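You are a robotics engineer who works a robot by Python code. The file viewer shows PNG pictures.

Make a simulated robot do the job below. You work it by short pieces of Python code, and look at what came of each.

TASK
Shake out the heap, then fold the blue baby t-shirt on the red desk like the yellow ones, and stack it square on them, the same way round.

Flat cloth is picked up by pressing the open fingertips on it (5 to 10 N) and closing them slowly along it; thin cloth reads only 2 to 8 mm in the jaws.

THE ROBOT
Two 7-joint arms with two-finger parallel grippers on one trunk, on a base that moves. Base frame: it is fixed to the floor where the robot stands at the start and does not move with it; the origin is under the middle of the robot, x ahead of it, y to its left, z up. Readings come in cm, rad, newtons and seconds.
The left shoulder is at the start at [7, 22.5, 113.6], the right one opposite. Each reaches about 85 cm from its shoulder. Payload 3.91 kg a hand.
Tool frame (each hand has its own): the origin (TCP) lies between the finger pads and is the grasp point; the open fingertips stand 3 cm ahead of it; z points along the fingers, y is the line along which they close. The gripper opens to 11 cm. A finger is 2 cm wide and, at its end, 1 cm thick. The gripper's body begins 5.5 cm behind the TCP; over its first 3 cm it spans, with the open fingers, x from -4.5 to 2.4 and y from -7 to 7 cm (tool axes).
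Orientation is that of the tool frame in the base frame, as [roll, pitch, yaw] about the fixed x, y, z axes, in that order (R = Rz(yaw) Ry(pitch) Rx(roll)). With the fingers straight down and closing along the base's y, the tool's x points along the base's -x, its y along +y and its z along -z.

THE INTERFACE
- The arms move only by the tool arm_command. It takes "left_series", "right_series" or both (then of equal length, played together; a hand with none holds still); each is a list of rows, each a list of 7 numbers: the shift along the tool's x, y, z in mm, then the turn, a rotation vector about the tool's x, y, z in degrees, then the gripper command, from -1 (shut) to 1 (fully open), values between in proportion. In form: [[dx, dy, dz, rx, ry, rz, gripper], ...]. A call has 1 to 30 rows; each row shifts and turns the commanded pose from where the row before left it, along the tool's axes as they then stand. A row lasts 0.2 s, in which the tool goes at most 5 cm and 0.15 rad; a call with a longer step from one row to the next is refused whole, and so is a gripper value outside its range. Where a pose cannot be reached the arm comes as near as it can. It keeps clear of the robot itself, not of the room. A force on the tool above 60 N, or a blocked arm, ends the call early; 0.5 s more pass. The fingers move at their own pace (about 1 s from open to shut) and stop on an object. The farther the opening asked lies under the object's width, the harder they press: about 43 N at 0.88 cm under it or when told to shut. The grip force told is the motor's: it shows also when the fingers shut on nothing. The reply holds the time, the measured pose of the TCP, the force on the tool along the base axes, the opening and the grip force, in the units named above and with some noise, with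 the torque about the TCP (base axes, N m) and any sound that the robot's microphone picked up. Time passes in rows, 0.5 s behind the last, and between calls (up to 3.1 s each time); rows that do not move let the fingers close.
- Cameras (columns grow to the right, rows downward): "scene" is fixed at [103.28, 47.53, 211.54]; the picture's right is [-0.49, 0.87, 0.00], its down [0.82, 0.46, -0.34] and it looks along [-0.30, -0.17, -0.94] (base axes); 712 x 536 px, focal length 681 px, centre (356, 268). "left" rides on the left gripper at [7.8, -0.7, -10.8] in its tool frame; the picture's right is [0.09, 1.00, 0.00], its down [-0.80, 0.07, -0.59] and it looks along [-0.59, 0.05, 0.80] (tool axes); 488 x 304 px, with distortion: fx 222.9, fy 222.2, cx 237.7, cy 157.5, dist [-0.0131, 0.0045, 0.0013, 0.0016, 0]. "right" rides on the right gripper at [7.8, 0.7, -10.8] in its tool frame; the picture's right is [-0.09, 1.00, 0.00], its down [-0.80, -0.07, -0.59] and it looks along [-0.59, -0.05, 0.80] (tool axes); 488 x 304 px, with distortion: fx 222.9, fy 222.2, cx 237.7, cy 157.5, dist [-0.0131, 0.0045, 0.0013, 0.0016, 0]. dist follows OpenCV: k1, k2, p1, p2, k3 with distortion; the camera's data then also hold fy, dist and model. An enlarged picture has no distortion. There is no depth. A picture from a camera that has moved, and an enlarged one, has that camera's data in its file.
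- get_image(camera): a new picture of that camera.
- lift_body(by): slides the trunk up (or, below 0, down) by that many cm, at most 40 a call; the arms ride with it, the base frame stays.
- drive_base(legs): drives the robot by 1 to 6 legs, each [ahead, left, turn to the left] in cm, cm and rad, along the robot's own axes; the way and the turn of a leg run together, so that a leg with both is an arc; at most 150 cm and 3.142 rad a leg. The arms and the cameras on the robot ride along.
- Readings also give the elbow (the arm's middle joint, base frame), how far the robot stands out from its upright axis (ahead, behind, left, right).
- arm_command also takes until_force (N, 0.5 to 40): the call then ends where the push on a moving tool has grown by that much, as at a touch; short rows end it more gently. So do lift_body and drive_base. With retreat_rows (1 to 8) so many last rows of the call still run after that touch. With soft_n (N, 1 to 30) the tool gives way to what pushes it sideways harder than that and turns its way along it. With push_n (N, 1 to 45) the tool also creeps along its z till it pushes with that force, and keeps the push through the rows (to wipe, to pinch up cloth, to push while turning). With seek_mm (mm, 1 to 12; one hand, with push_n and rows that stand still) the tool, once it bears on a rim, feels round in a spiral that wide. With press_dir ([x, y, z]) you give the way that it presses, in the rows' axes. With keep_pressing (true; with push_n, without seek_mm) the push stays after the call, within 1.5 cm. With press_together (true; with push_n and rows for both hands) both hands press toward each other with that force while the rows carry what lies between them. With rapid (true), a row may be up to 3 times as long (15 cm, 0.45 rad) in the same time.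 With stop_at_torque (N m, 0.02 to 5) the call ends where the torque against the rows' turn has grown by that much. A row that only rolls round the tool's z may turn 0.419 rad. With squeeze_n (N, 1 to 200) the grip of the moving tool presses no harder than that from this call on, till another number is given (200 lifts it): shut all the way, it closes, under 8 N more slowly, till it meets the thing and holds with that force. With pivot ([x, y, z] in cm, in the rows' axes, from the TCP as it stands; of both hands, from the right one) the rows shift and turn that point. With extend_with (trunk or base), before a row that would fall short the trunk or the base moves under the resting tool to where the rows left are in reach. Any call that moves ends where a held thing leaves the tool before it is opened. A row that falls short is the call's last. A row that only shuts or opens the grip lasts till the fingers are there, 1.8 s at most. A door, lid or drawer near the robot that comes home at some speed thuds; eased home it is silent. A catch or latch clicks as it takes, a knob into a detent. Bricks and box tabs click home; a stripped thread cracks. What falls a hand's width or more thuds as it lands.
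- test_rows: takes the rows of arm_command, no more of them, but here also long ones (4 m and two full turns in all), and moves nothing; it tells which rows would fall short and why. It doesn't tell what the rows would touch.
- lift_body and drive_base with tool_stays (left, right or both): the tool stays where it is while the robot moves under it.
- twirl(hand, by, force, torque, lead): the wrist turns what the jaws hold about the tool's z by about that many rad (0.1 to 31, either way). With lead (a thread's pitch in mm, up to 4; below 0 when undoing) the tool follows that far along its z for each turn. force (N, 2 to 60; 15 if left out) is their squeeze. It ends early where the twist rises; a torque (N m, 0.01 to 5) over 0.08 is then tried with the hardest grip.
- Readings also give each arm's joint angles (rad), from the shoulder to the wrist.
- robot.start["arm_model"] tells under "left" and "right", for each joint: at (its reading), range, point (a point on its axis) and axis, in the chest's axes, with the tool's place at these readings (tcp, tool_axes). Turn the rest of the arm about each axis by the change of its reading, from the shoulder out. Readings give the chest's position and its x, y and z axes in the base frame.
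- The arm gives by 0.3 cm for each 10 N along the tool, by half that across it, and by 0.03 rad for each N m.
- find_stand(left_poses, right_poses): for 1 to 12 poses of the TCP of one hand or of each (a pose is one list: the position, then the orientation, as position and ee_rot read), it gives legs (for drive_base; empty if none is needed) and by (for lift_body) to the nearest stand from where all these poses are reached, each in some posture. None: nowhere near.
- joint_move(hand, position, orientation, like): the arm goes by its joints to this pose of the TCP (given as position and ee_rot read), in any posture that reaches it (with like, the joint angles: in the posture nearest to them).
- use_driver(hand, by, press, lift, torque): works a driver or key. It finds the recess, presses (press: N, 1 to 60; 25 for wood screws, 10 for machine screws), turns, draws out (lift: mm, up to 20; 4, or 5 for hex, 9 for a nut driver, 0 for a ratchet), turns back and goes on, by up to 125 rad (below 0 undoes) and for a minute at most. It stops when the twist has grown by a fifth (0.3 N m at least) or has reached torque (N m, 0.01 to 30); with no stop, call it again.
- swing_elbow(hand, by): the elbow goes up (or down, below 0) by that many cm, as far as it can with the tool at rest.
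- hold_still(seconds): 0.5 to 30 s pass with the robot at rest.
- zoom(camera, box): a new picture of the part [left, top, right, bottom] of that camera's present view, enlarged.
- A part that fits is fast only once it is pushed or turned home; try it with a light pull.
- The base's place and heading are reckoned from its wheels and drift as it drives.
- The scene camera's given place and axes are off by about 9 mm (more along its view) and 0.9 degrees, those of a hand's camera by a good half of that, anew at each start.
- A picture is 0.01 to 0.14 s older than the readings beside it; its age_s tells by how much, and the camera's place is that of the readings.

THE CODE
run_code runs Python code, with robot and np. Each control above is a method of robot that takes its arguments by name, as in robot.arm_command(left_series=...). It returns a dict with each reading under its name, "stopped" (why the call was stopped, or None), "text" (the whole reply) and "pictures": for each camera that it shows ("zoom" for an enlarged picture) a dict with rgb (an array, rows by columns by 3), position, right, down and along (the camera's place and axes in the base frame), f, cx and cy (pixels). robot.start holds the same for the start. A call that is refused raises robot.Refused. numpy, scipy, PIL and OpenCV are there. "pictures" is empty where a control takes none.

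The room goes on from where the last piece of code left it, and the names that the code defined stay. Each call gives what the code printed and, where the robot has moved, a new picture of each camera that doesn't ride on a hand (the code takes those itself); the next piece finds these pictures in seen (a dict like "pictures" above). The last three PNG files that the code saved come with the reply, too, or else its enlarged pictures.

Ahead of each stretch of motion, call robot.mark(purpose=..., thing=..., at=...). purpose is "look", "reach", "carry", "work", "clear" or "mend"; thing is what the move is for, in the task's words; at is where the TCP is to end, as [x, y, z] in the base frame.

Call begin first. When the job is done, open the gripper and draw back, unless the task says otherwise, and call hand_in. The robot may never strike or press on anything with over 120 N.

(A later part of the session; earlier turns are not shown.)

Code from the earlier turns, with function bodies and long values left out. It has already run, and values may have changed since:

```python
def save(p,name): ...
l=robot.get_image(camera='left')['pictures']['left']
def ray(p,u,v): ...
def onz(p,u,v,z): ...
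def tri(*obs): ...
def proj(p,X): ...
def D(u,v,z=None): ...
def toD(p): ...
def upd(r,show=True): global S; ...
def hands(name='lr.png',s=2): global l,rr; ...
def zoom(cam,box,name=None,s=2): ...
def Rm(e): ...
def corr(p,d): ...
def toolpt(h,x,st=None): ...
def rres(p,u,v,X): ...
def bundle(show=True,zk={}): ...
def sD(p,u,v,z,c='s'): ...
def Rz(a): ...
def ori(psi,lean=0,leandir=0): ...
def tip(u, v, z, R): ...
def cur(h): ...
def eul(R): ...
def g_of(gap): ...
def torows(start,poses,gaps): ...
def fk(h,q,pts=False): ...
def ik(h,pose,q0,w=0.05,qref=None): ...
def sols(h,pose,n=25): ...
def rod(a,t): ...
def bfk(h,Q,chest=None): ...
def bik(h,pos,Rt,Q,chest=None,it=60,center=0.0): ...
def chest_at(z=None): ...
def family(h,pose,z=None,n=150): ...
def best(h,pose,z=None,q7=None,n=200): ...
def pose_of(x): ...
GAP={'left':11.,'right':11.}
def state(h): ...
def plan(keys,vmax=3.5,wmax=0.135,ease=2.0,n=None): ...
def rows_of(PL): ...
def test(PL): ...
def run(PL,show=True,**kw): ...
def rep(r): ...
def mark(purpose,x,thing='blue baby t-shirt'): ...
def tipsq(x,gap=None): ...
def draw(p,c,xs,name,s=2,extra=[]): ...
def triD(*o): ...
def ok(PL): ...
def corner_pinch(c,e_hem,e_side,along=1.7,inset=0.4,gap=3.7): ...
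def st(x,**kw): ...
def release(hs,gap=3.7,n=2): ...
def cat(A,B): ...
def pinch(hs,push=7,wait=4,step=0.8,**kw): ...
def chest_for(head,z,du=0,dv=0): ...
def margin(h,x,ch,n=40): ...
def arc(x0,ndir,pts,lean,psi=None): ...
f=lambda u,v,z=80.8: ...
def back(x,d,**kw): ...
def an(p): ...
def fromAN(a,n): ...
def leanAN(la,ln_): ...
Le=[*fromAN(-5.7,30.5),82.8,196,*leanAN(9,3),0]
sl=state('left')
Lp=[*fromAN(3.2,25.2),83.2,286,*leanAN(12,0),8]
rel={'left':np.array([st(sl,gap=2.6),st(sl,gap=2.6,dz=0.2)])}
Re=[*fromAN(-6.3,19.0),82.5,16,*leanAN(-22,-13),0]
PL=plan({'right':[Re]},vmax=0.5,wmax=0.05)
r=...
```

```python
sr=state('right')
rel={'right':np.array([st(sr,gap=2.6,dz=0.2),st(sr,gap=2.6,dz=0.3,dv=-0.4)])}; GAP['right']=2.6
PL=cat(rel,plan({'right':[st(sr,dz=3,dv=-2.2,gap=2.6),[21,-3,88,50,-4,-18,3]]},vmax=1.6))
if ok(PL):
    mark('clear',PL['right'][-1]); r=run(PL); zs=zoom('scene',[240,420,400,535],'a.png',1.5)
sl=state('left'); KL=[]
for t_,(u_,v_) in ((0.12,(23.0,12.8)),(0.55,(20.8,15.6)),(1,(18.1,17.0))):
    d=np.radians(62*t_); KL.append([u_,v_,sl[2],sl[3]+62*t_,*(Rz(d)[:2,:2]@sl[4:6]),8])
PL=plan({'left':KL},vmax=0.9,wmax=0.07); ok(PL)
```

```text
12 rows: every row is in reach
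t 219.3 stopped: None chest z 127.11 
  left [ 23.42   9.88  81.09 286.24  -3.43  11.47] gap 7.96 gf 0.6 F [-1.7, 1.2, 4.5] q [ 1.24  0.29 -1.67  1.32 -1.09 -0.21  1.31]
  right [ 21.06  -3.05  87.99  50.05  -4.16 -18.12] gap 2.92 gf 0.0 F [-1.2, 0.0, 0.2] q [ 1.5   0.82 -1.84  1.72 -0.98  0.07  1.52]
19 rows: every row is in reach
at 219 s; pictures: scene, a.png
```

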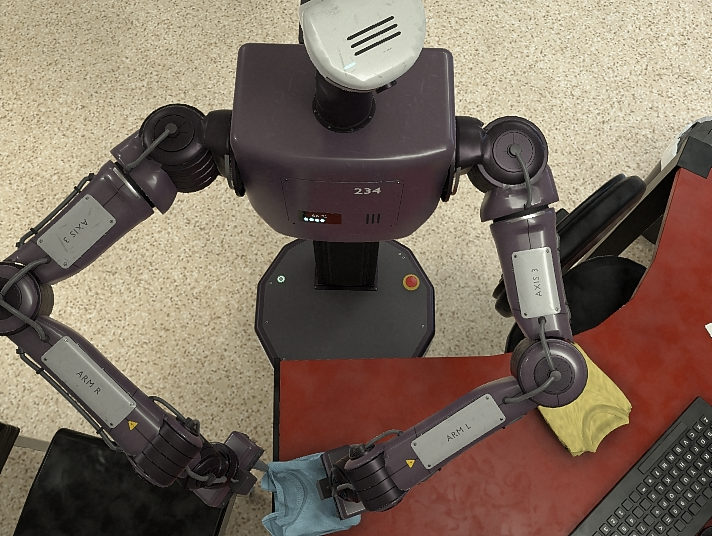

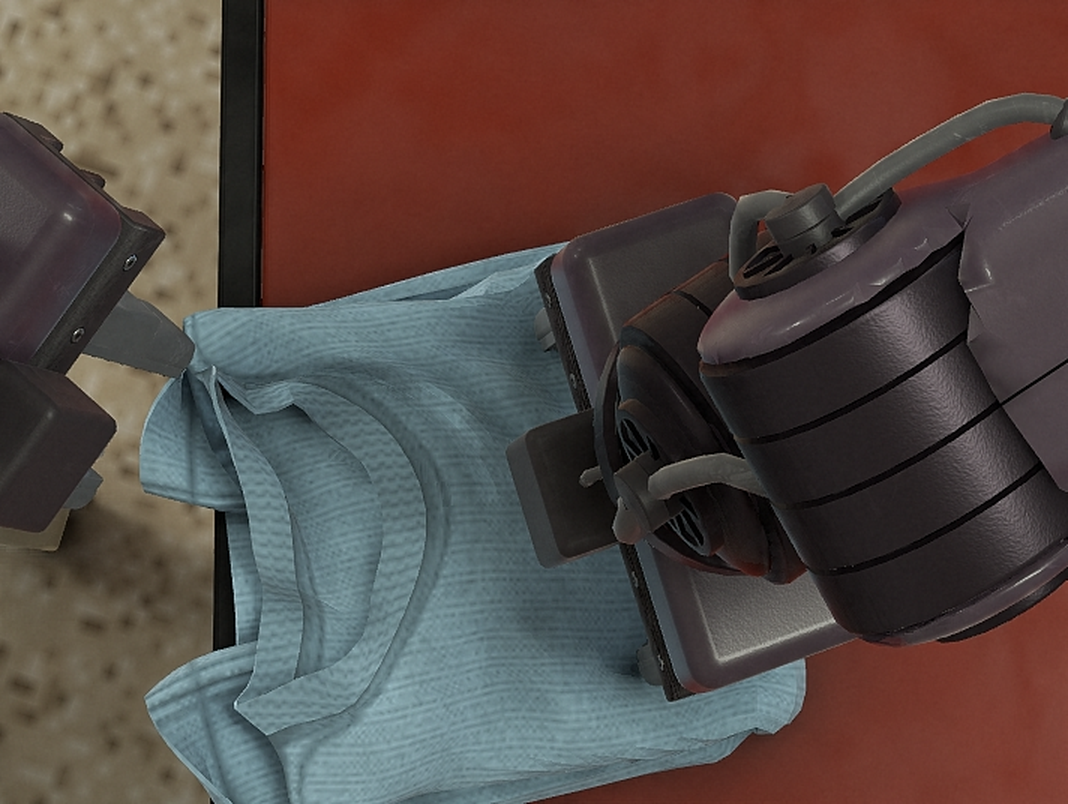

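```python
mark('work',KL[-1]); r=run(PL,push_n=4,keep_pressing=True); hands(); zs=zoom('scene',[290,400,470,535],'a.png',1.5)
```

```text
t 223.5 stopped: None chest z 127.11 
  left [ 18.32  16.85  81.   348.   -12.11   2.55] gap 7.94 gf 0.1 F [3.2, 2.7, 8.3] q [ 1.05  0.48 -1.5   1.68 -1.29 -0.66  2.49]
  right [ 21.06  -3.05  87.98  49.95  -4.27 -18.2 ] gap 2.92 gf 0.1 F [-1.4, -0.1, 0.0] q [ 1.5   0.82 -1.84  1.72 -0.98  0.07  1.52]
at 224 s; pictures: scene, lr.png, a.png
```

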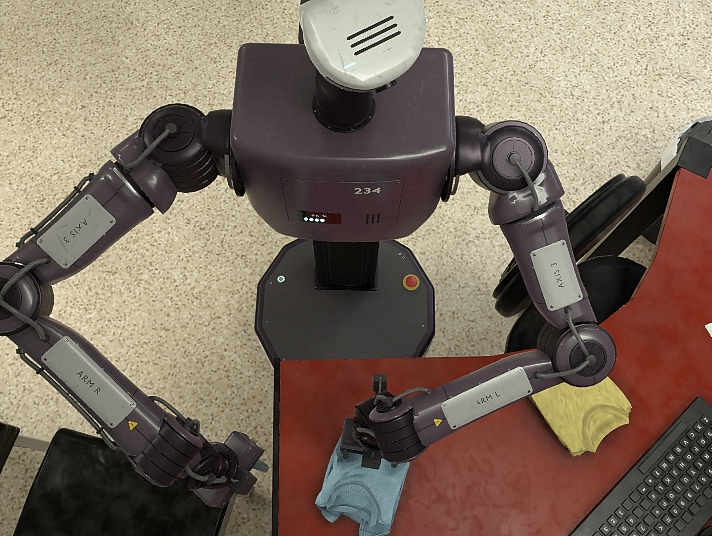

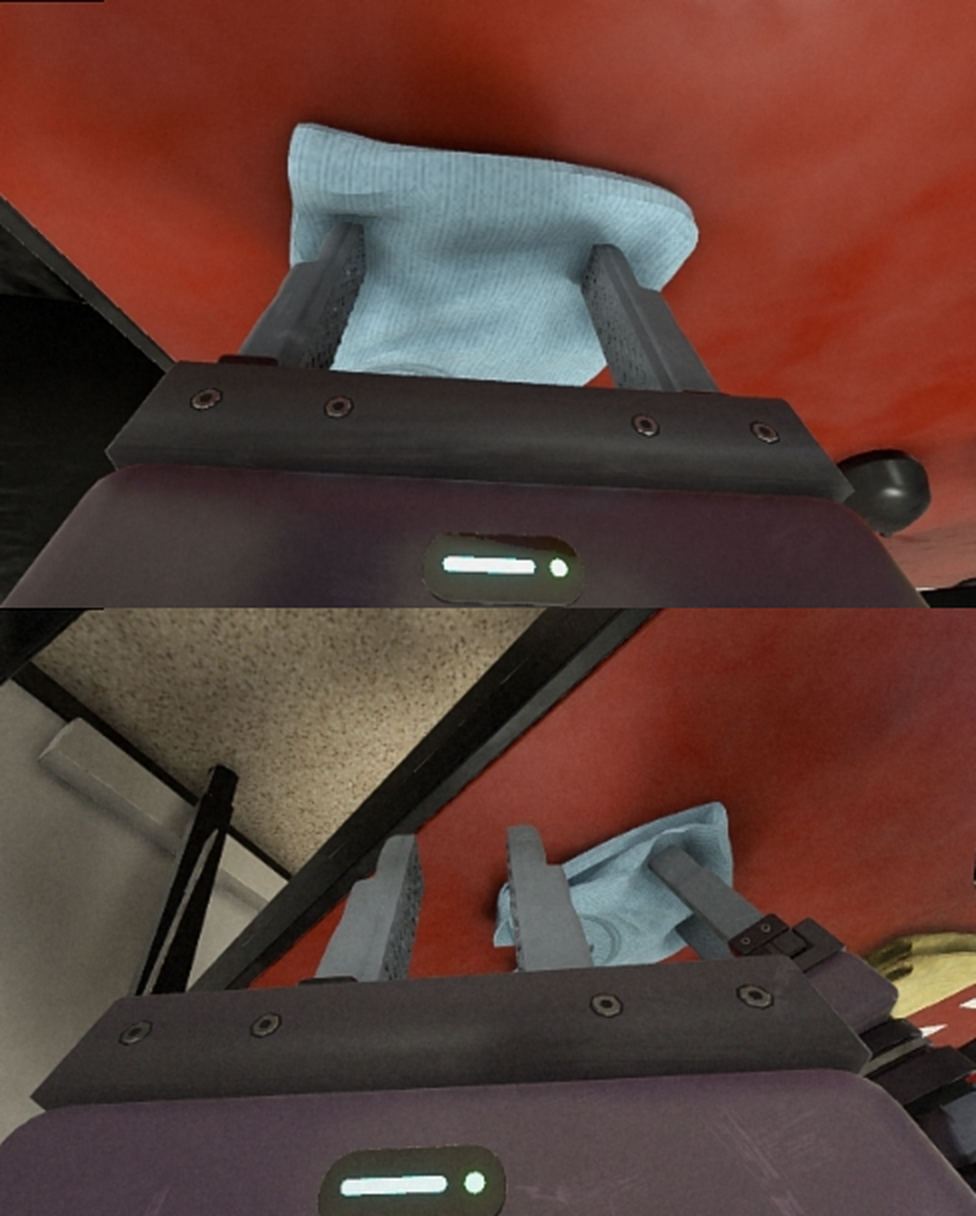

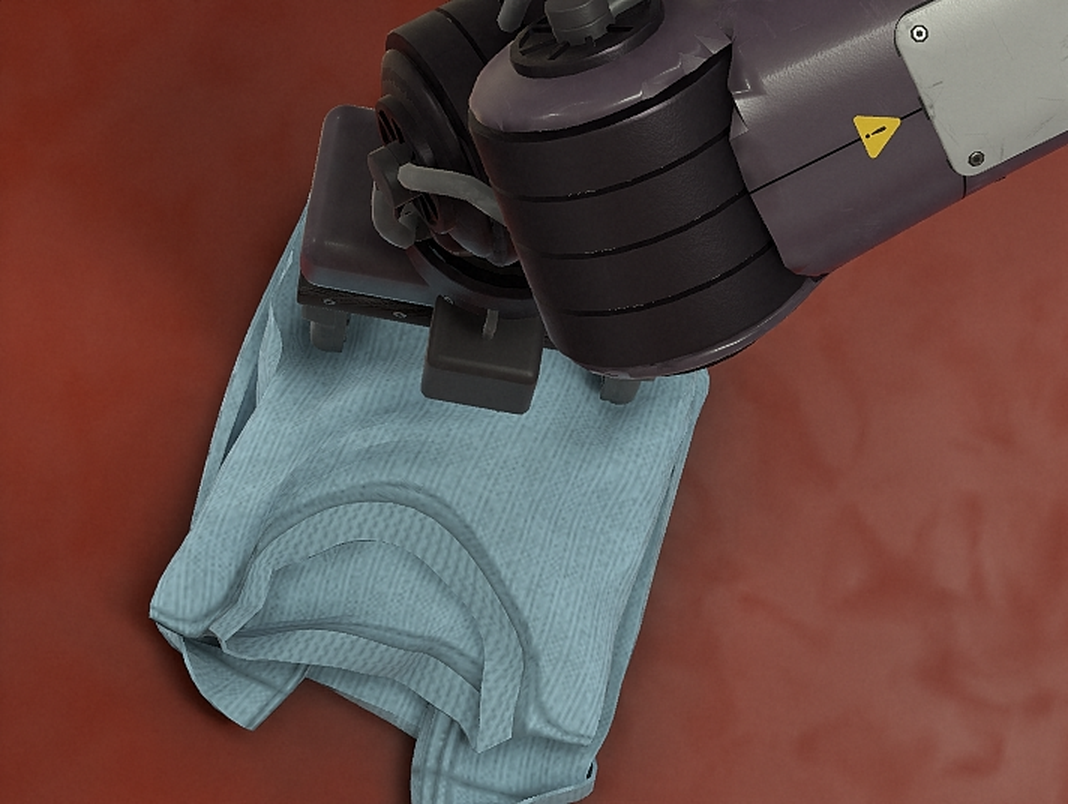

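```python
AX=-14; av=np.array([np.cos(np.radians(AX)),np.sin(np.radians(AX))]); nv=np.array([-av[1],av[0]])
zt=zoom('scene',[305,455,415,536],'a.png',1.5)
g=lambda u,v,z: an(sD(zs,u/1.5,v/1.5,z))
for n,(u,v,z) in dict(shR=(152,610,82.2),shL=(588,743,82.2),tipR=(222,648,83),tipL=(480,750,83),back=(360,672,82.3),front=(370,540,82.3),flapR=(250,728,81.3),hemcL=(595,785,81.3),hem=(360,703,81),sideR1=(240,350,81),sideR2=(195,520,81),sideL1=(708,380,81.5),sideL2=(640,640,81),topL=(620,610,82),topR=(230,460,82)).items(): print(n,g(u,v,z))
print('crease',[an(sD(l,u/2,v/2,81.6,'l')) for u,v in ((300,124),(400,146),(540,157),(660,187),(697,230))])
b=zoom('right',[240,85,380,190],'b.png',2.5)
```

```text
shR [23.36 12.7 ]
shL [24.45 26.32]
tipR [23.99 15.03]
tipL [25.27 23.15]
back [23.84 19.22]
front [20.08 18.76]
flapR [26.07 16.29]
hemcL [25.58 26.79]
hem [24.72 19.4 ]
sideR1 [15.35 13.66]
sideR2 [20.55 13.37]
sideL1 [13.37 28.08]
sideL2 [21.26 27.4 ]
topL [20.55 26.59]
topR [18.65 14.09]
crease [array([ 9.15, 15.48]), array([ 9.43, 18.11]), array([ 9.24, 21.97]), array([ 9.7 , 25.63]), array([11.02, 27.46])]
at 224 s; pictures: a.png, b.png
```

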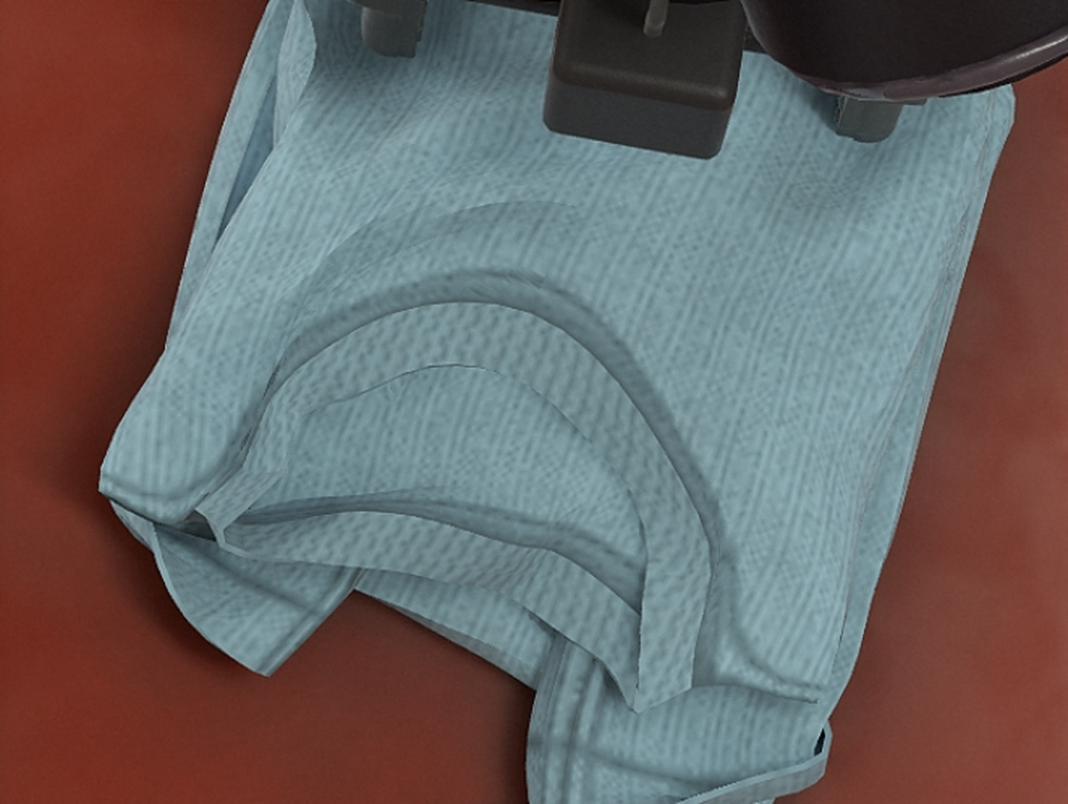

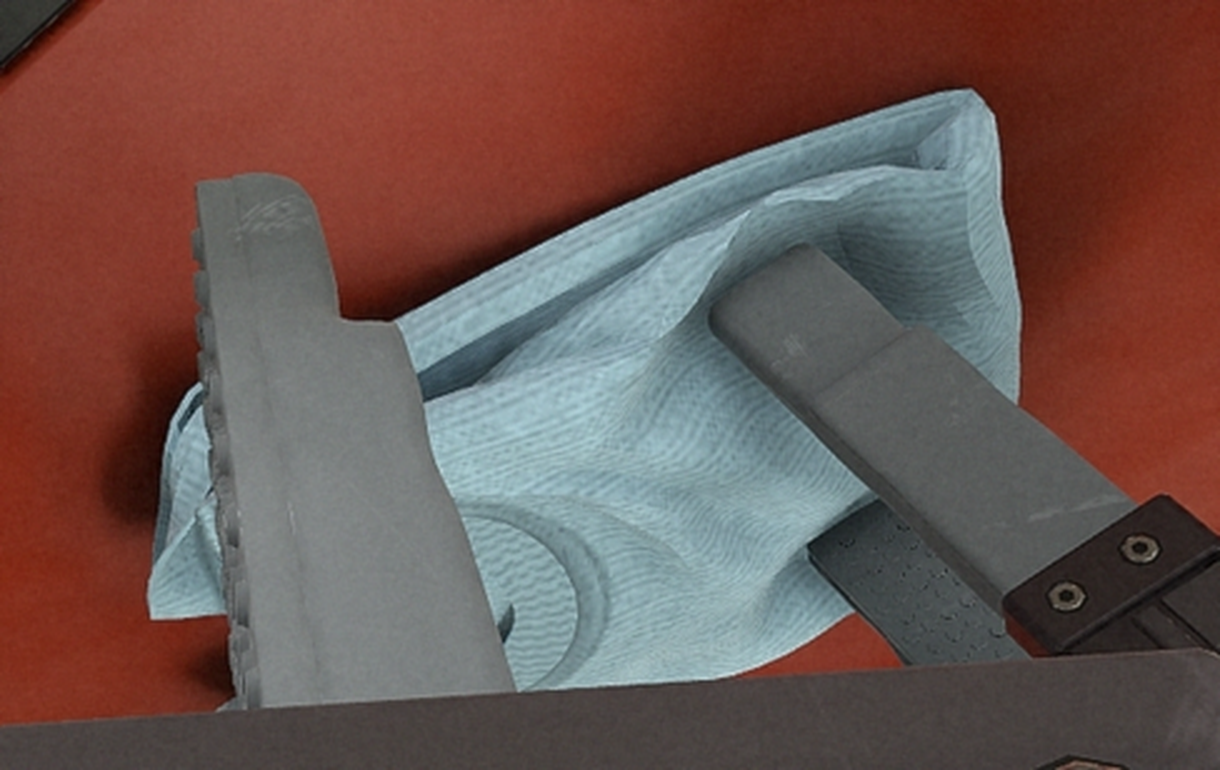

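```python
Rp=[*fromAN(22.5,18.0),86.5,163,*leanAN(2,-10),4.5]
PL=plan({'right':[Rp]},vmax=2.5)
if ok(PL):
    mark('work',Rp); r=run(PL); hands(); b=zoom('right',[130,50,350,190],'b.png',2.5)
```

```text
17 rows: every row is in reach
t 227.4 stopped: None chest z 127.23 
  left [ 18.15  16.92  81.06 348.11 -11.92   2.6 ] gap 7.94 gf 0.0 F [1.8, 2.8, 4.9] q [ 1.04  0.48 -1.5   1.68 -1.29 -0.66  2.5 ]
  right [ 26.2   12.12  86.51 163.11  -0.41 -10.08] gap 4.41 gf 0.1 F [-1.2, -0.9, 1.2] q [ 1.67  0.1  -2.17  1.29 -0.85  0.31 -0.07]
at 227 s; pictures: scene, lr.png, b.png
```

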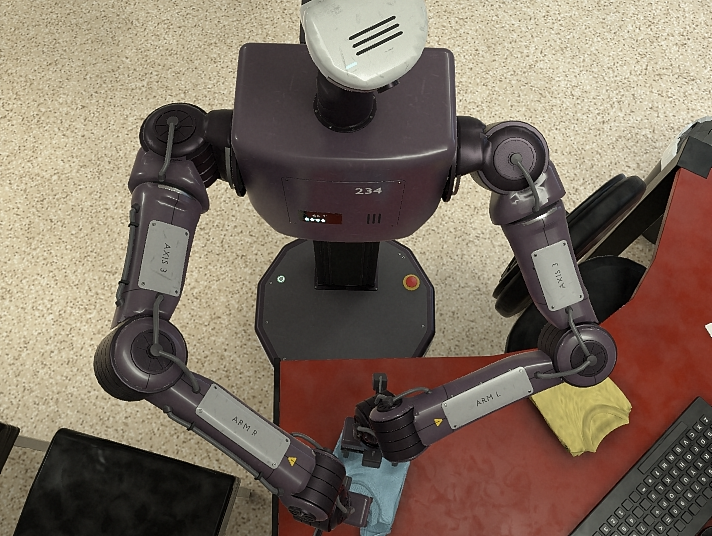

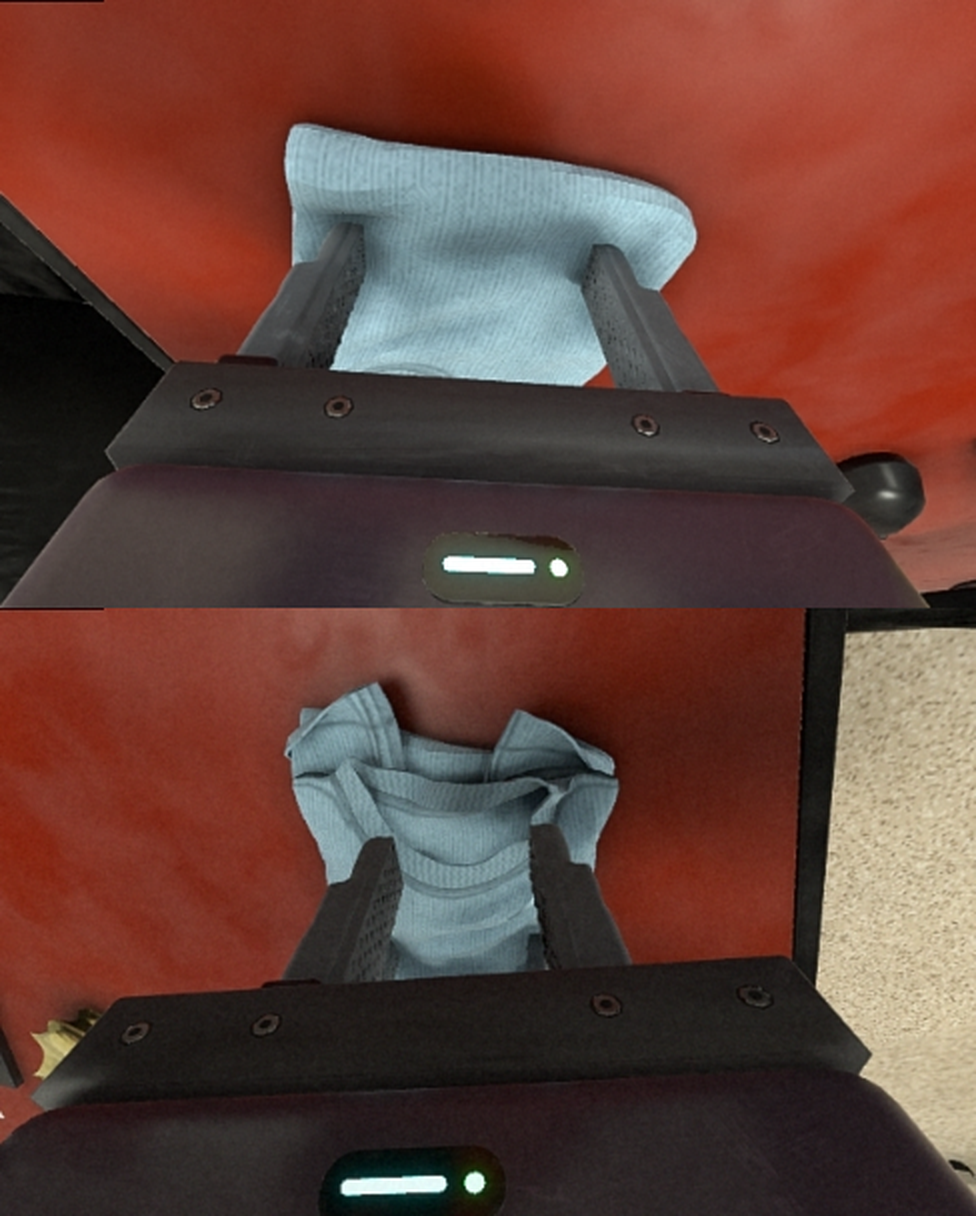

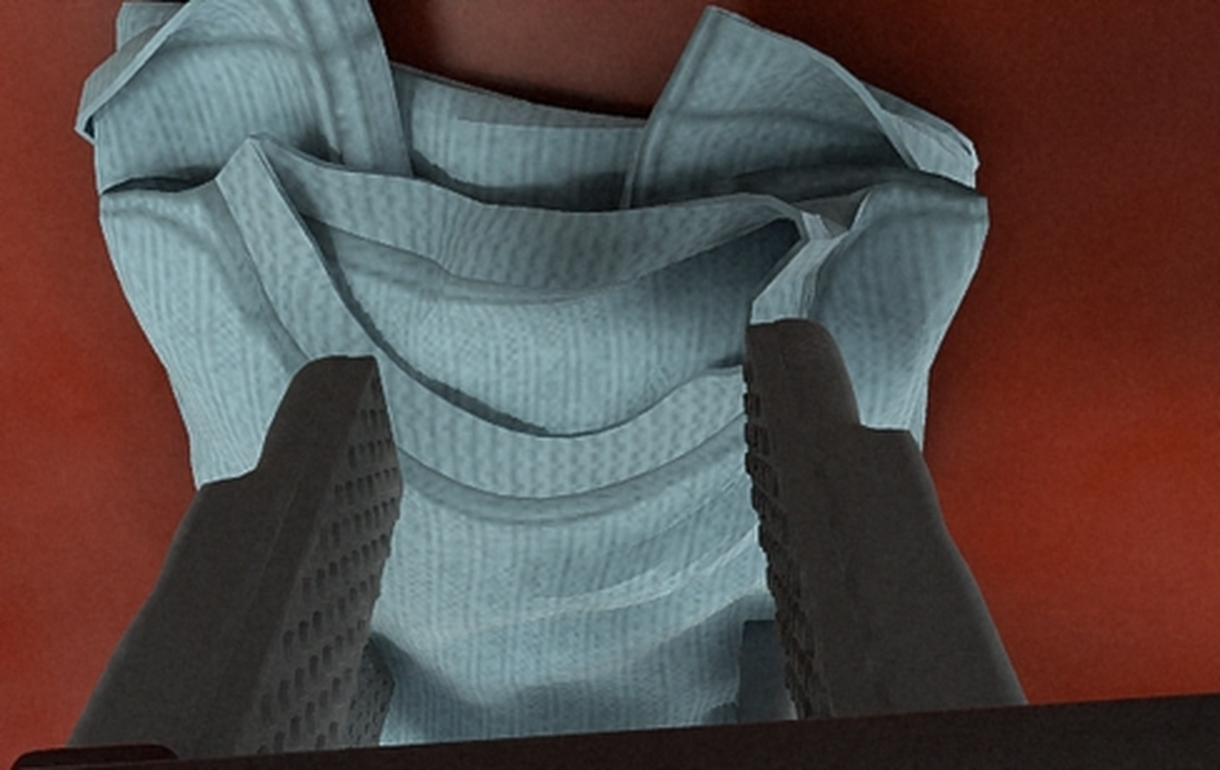

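```python
for n,(s_,r_) in dict(tipL=((637,711),(252,137)),shL=((817,700),(102,196)),tipR=((220,545),(808,238)),shR=((100,490),(987,198)),flapR=((268,675),(712,7)),front=((460,365),(565,437)),backmid=((440,583),(560,211)),hemj=((355,587),(645,122))).items():
    X,e=triD(('s',zt,s_[0]/1.5,s_[1]/1.5),('r',b,r_[0]/2.5,r_[1]/2.5)); print(n,an(X),'z %.2f'%X[2],e)
print('flapL',an(sD(rr,378/2,(683-608)/2,81.3,'r')))
```

```text
tipL [25.29 23.09] z 83.03 [0.04, 0.04]
shL [24.44 26.29] z 82.36 [0.07, 0.07]
tipR [24.02 15.14] z 85.09 [0.0, 0.0]
shR [23.54 12.8 ] z 83.02 [0.07, 0.07]
flapR [26.08 16.41] z 82.17 [0.02, 0.02]
front [20.21 18.96] z 83.44 [0.22, 0.22]
backmid [23.78 19.  ] z 82.65 [0.2, 0.2]
hemj [24.31 17.67] z 81.04 [0.04, 0.04]
flapL [27.43 21.81]
at 227 s; pictures: none, as the robot has not moved
```

```python
B=[0,0,0,163,*leanAN(1,0),6.4]
def at(a_,n_,z,B=B): return [*fromAN(a_,n_),z,*B[3:]]
KR=[at(21.7,18.9,84.6),at(21.7,18.95,82.6),at(23.5,18.85,82.3),at(25.5,18.75,82.1),at(27.8,18.6,81.9),at(28.5,18.5,83.5),at(27,17,86)]
PL=plan({'right':KR},vmax=0.9)
if ok(PL):
    mark('work',KR[4]); r=run(PL); hands(); b=zoom('right',[130,70,350,210],'b.png',2.5); zt=zoom('scene',[305,455,415,536],'a.png',1.5)
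```

```text
20 rows: every row is in reach
t 232.5 stopped: None chest z 127.24 
  left [ 18.15  16.94  81.06 348.11 -11.92   2.6 ] gap 7.94 gf 0.0 F [1.6, 1.9, 5.2] q [ 1.04  0.48 -1.5   1.68 -1.29 -0.66  2.5 ]
  right [ 30.27   9.84  85.9  163.1    1.05  -0.29] gap 6.45 gf 0.1 F [0.0, 0.7, 0.9] q [ 1.57 -0.09 -2.15  0.87 -1.11  0.38 -0.3 ]
at 234 s; pictures: scene, lr.png, b.png, a.png
```

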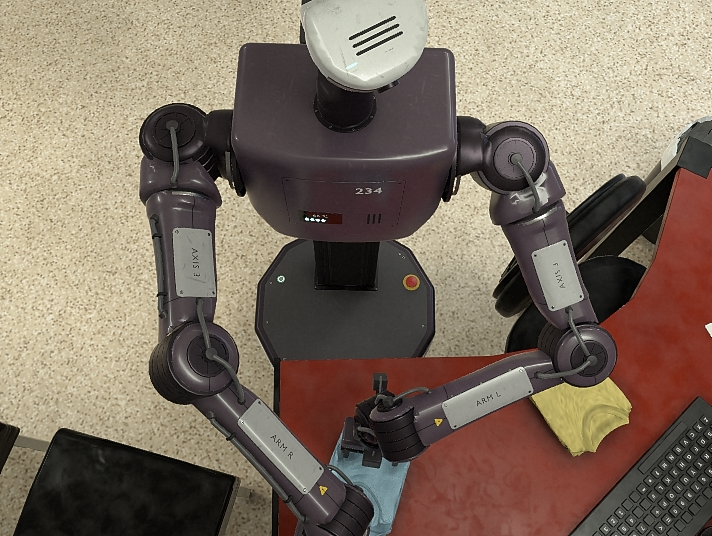

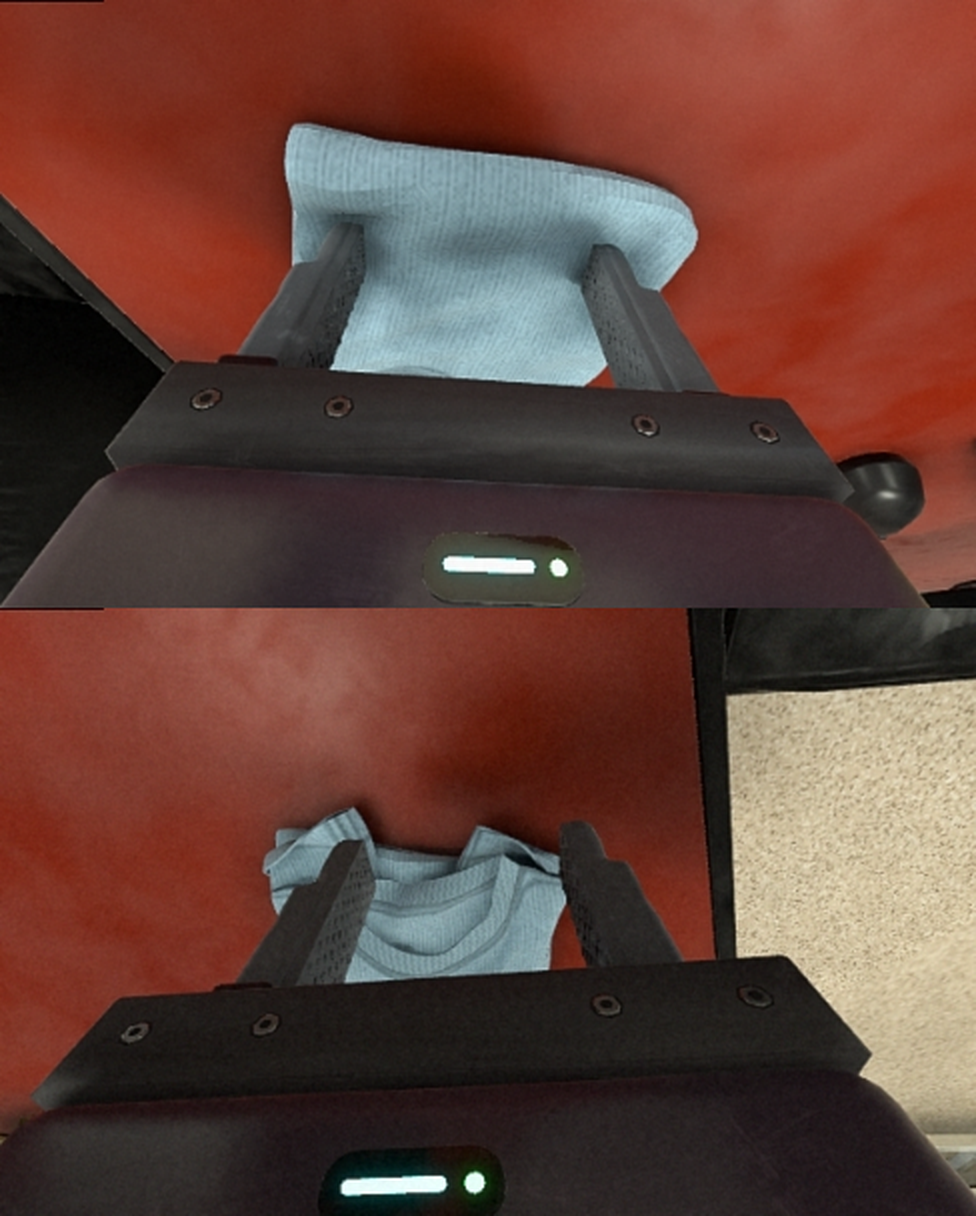

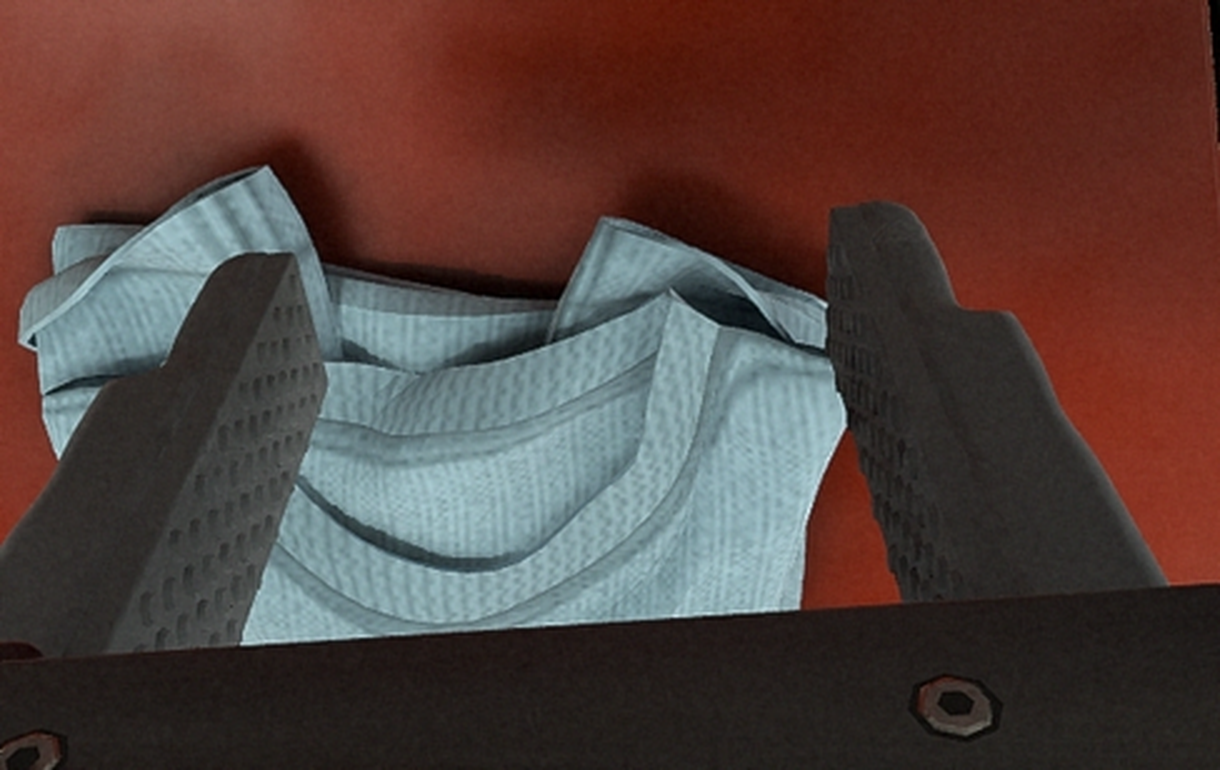

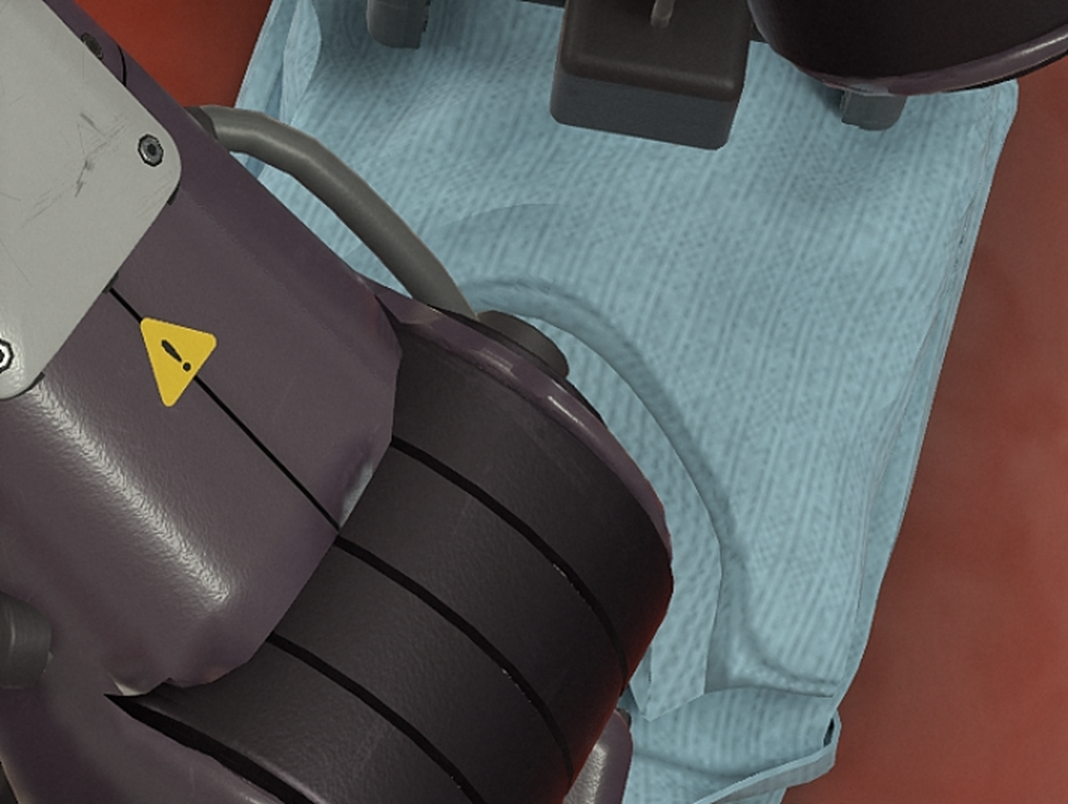

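```python
Lg=[*fromAN(18.6,26.7),81.0,342,*leanAN(1,13),2.8]; Rg=[*fromAN(18.0,14.45),81.0,162,*leanAN(-1,-13),2.8]
sl=state('left'); sr=state('right')
PL=plan({'left':[st(sl,z=84.5,du=-0.6),[*fromAN(15,25),86.3,345,*leanAN(-6,9),5],st(Lg,z=85.5)],'right':[st(sr,dv=-0.8,dlv=-2),[*fromAN(22.5,14.5),86.3,162,*leanAN(0,-9),4],st(Rg,z=85.5)]},vmax=1.8)
if ok(PL):
    mark('reach',st(Lg,z=85.5)); r=run(PL); hands(); zs=zoom('scene',[290,415,450,535],'a.png',1.5)
```

```text
10 rows: every row is in reach
t 239.5 stopped: None chest z 127.17 
  left [ 24.37  21.44  85.22 342.27   4.52  12.43] gap 2.71 gf 0.0 F [-1.1, 0.4, -3.9] q [ 1.26  0.56 -1.52  1.39 -1.29 -0.04  2.11]
  right [ 21.02   9.7   85.52 161.91  -4.23 -12.4 ] gap 2.81 gf 0.0 F [-2.3, 0.1, 0.0] q [ 1.56  0.37 -1.99  1.6  -0.92 -0.01 -0.09]
at 240 s; pictures: scene, lr.png, a.png
```

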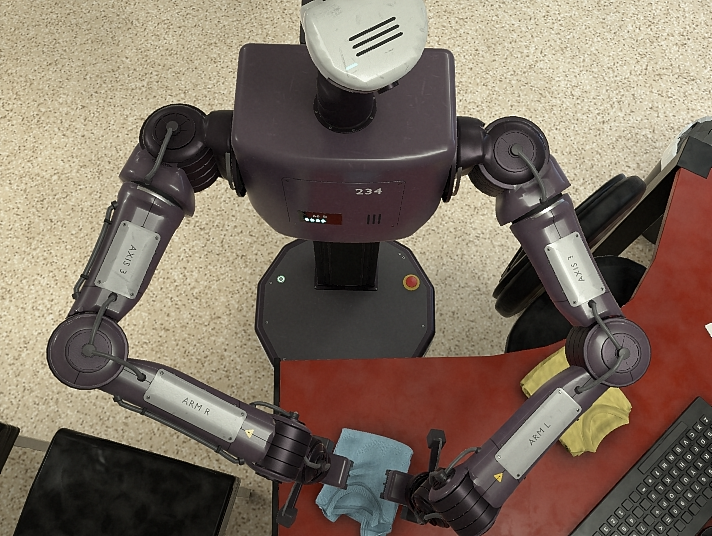

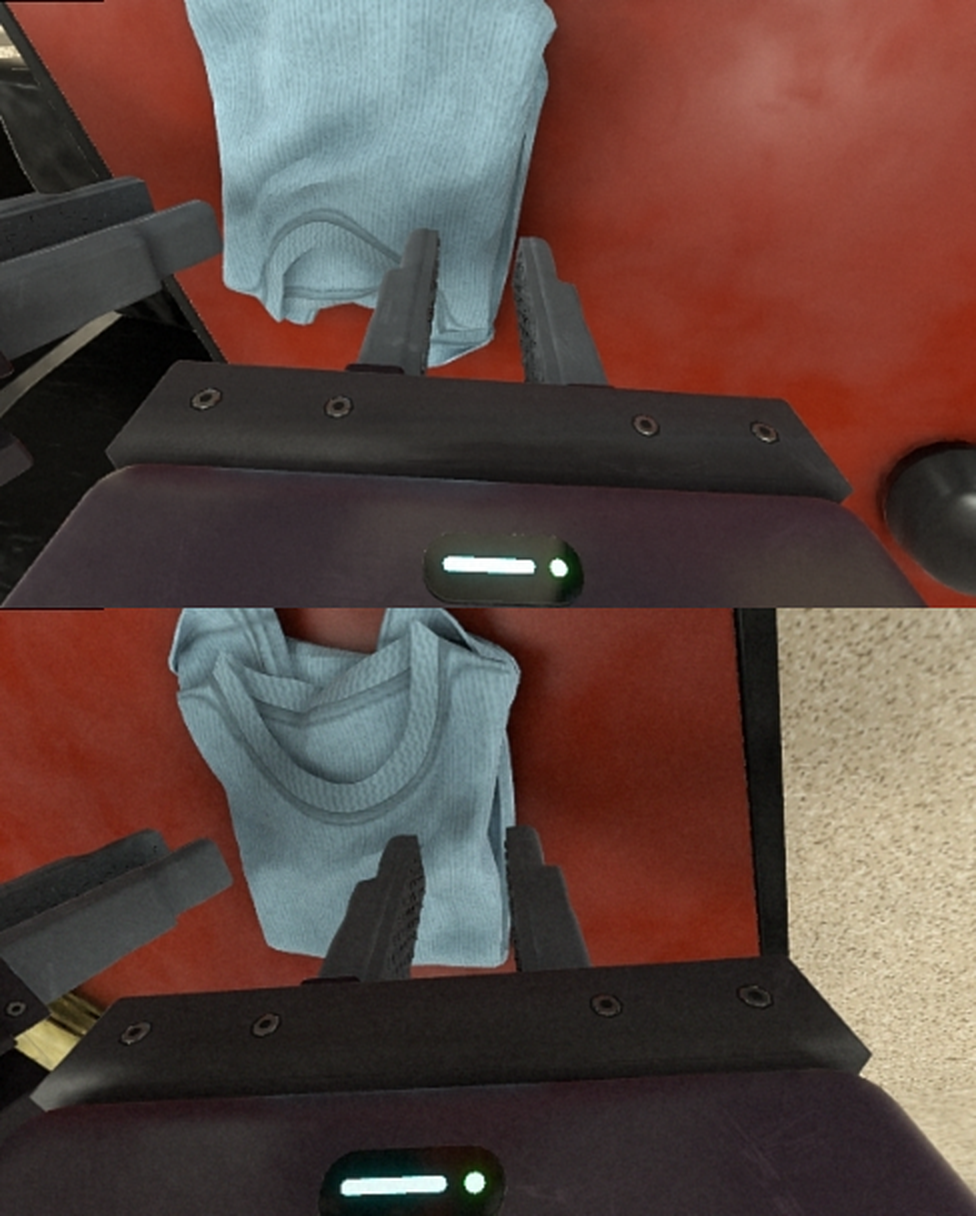

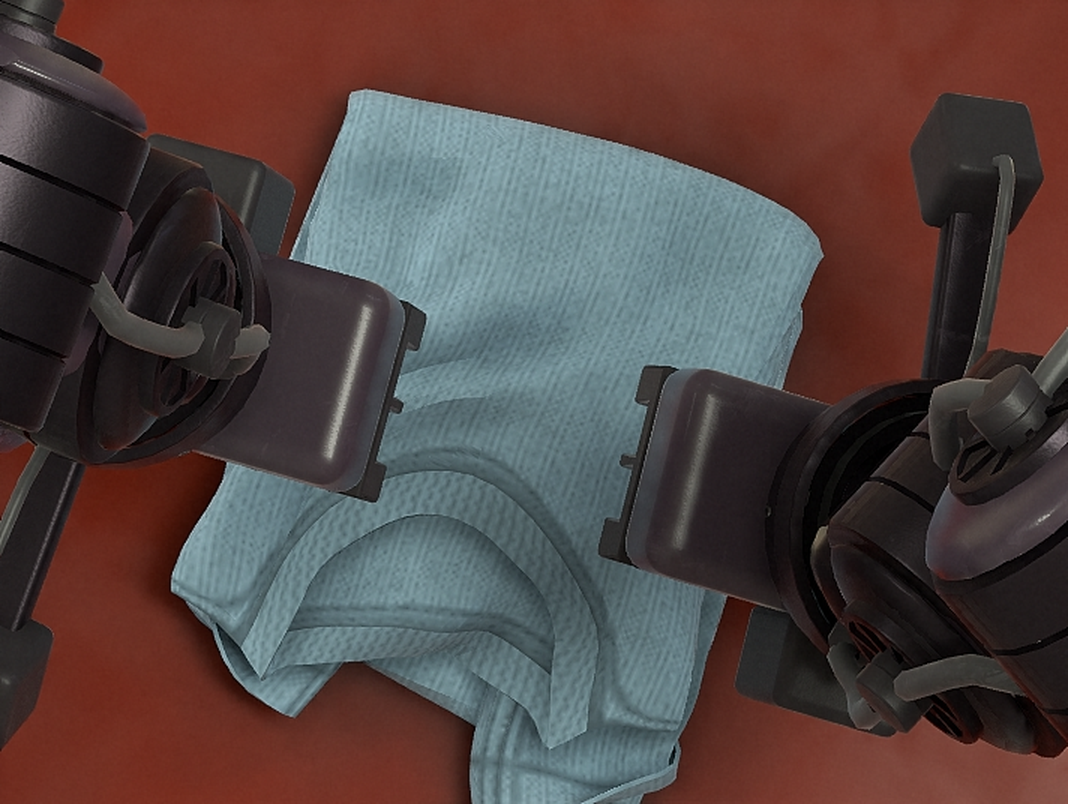

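```python
print(state('left'),state('right'))
print(Lg,Rg)
hands()
```

```text
[ 24.37  21.44  85.22 342.27   4.52  12.43   2.8 ] [ 21.02   9.7   85.52 161.91  -4.23 -12.4    2.8 ]
[np.float64(24.506815121244664), np.float64(21.407148633415282), 81.0, 342, np.float64(4.1152803690716775), np.float64(12.371922545988287), 2.8] [np.float64(20.961094464383137), np.float64(9.66617912389413), 81.0, 162, np.float64(-4.1152803690716775), np.float64(-12.371922545988287), 2.8]
at 240 s; pictures: lr.png
```

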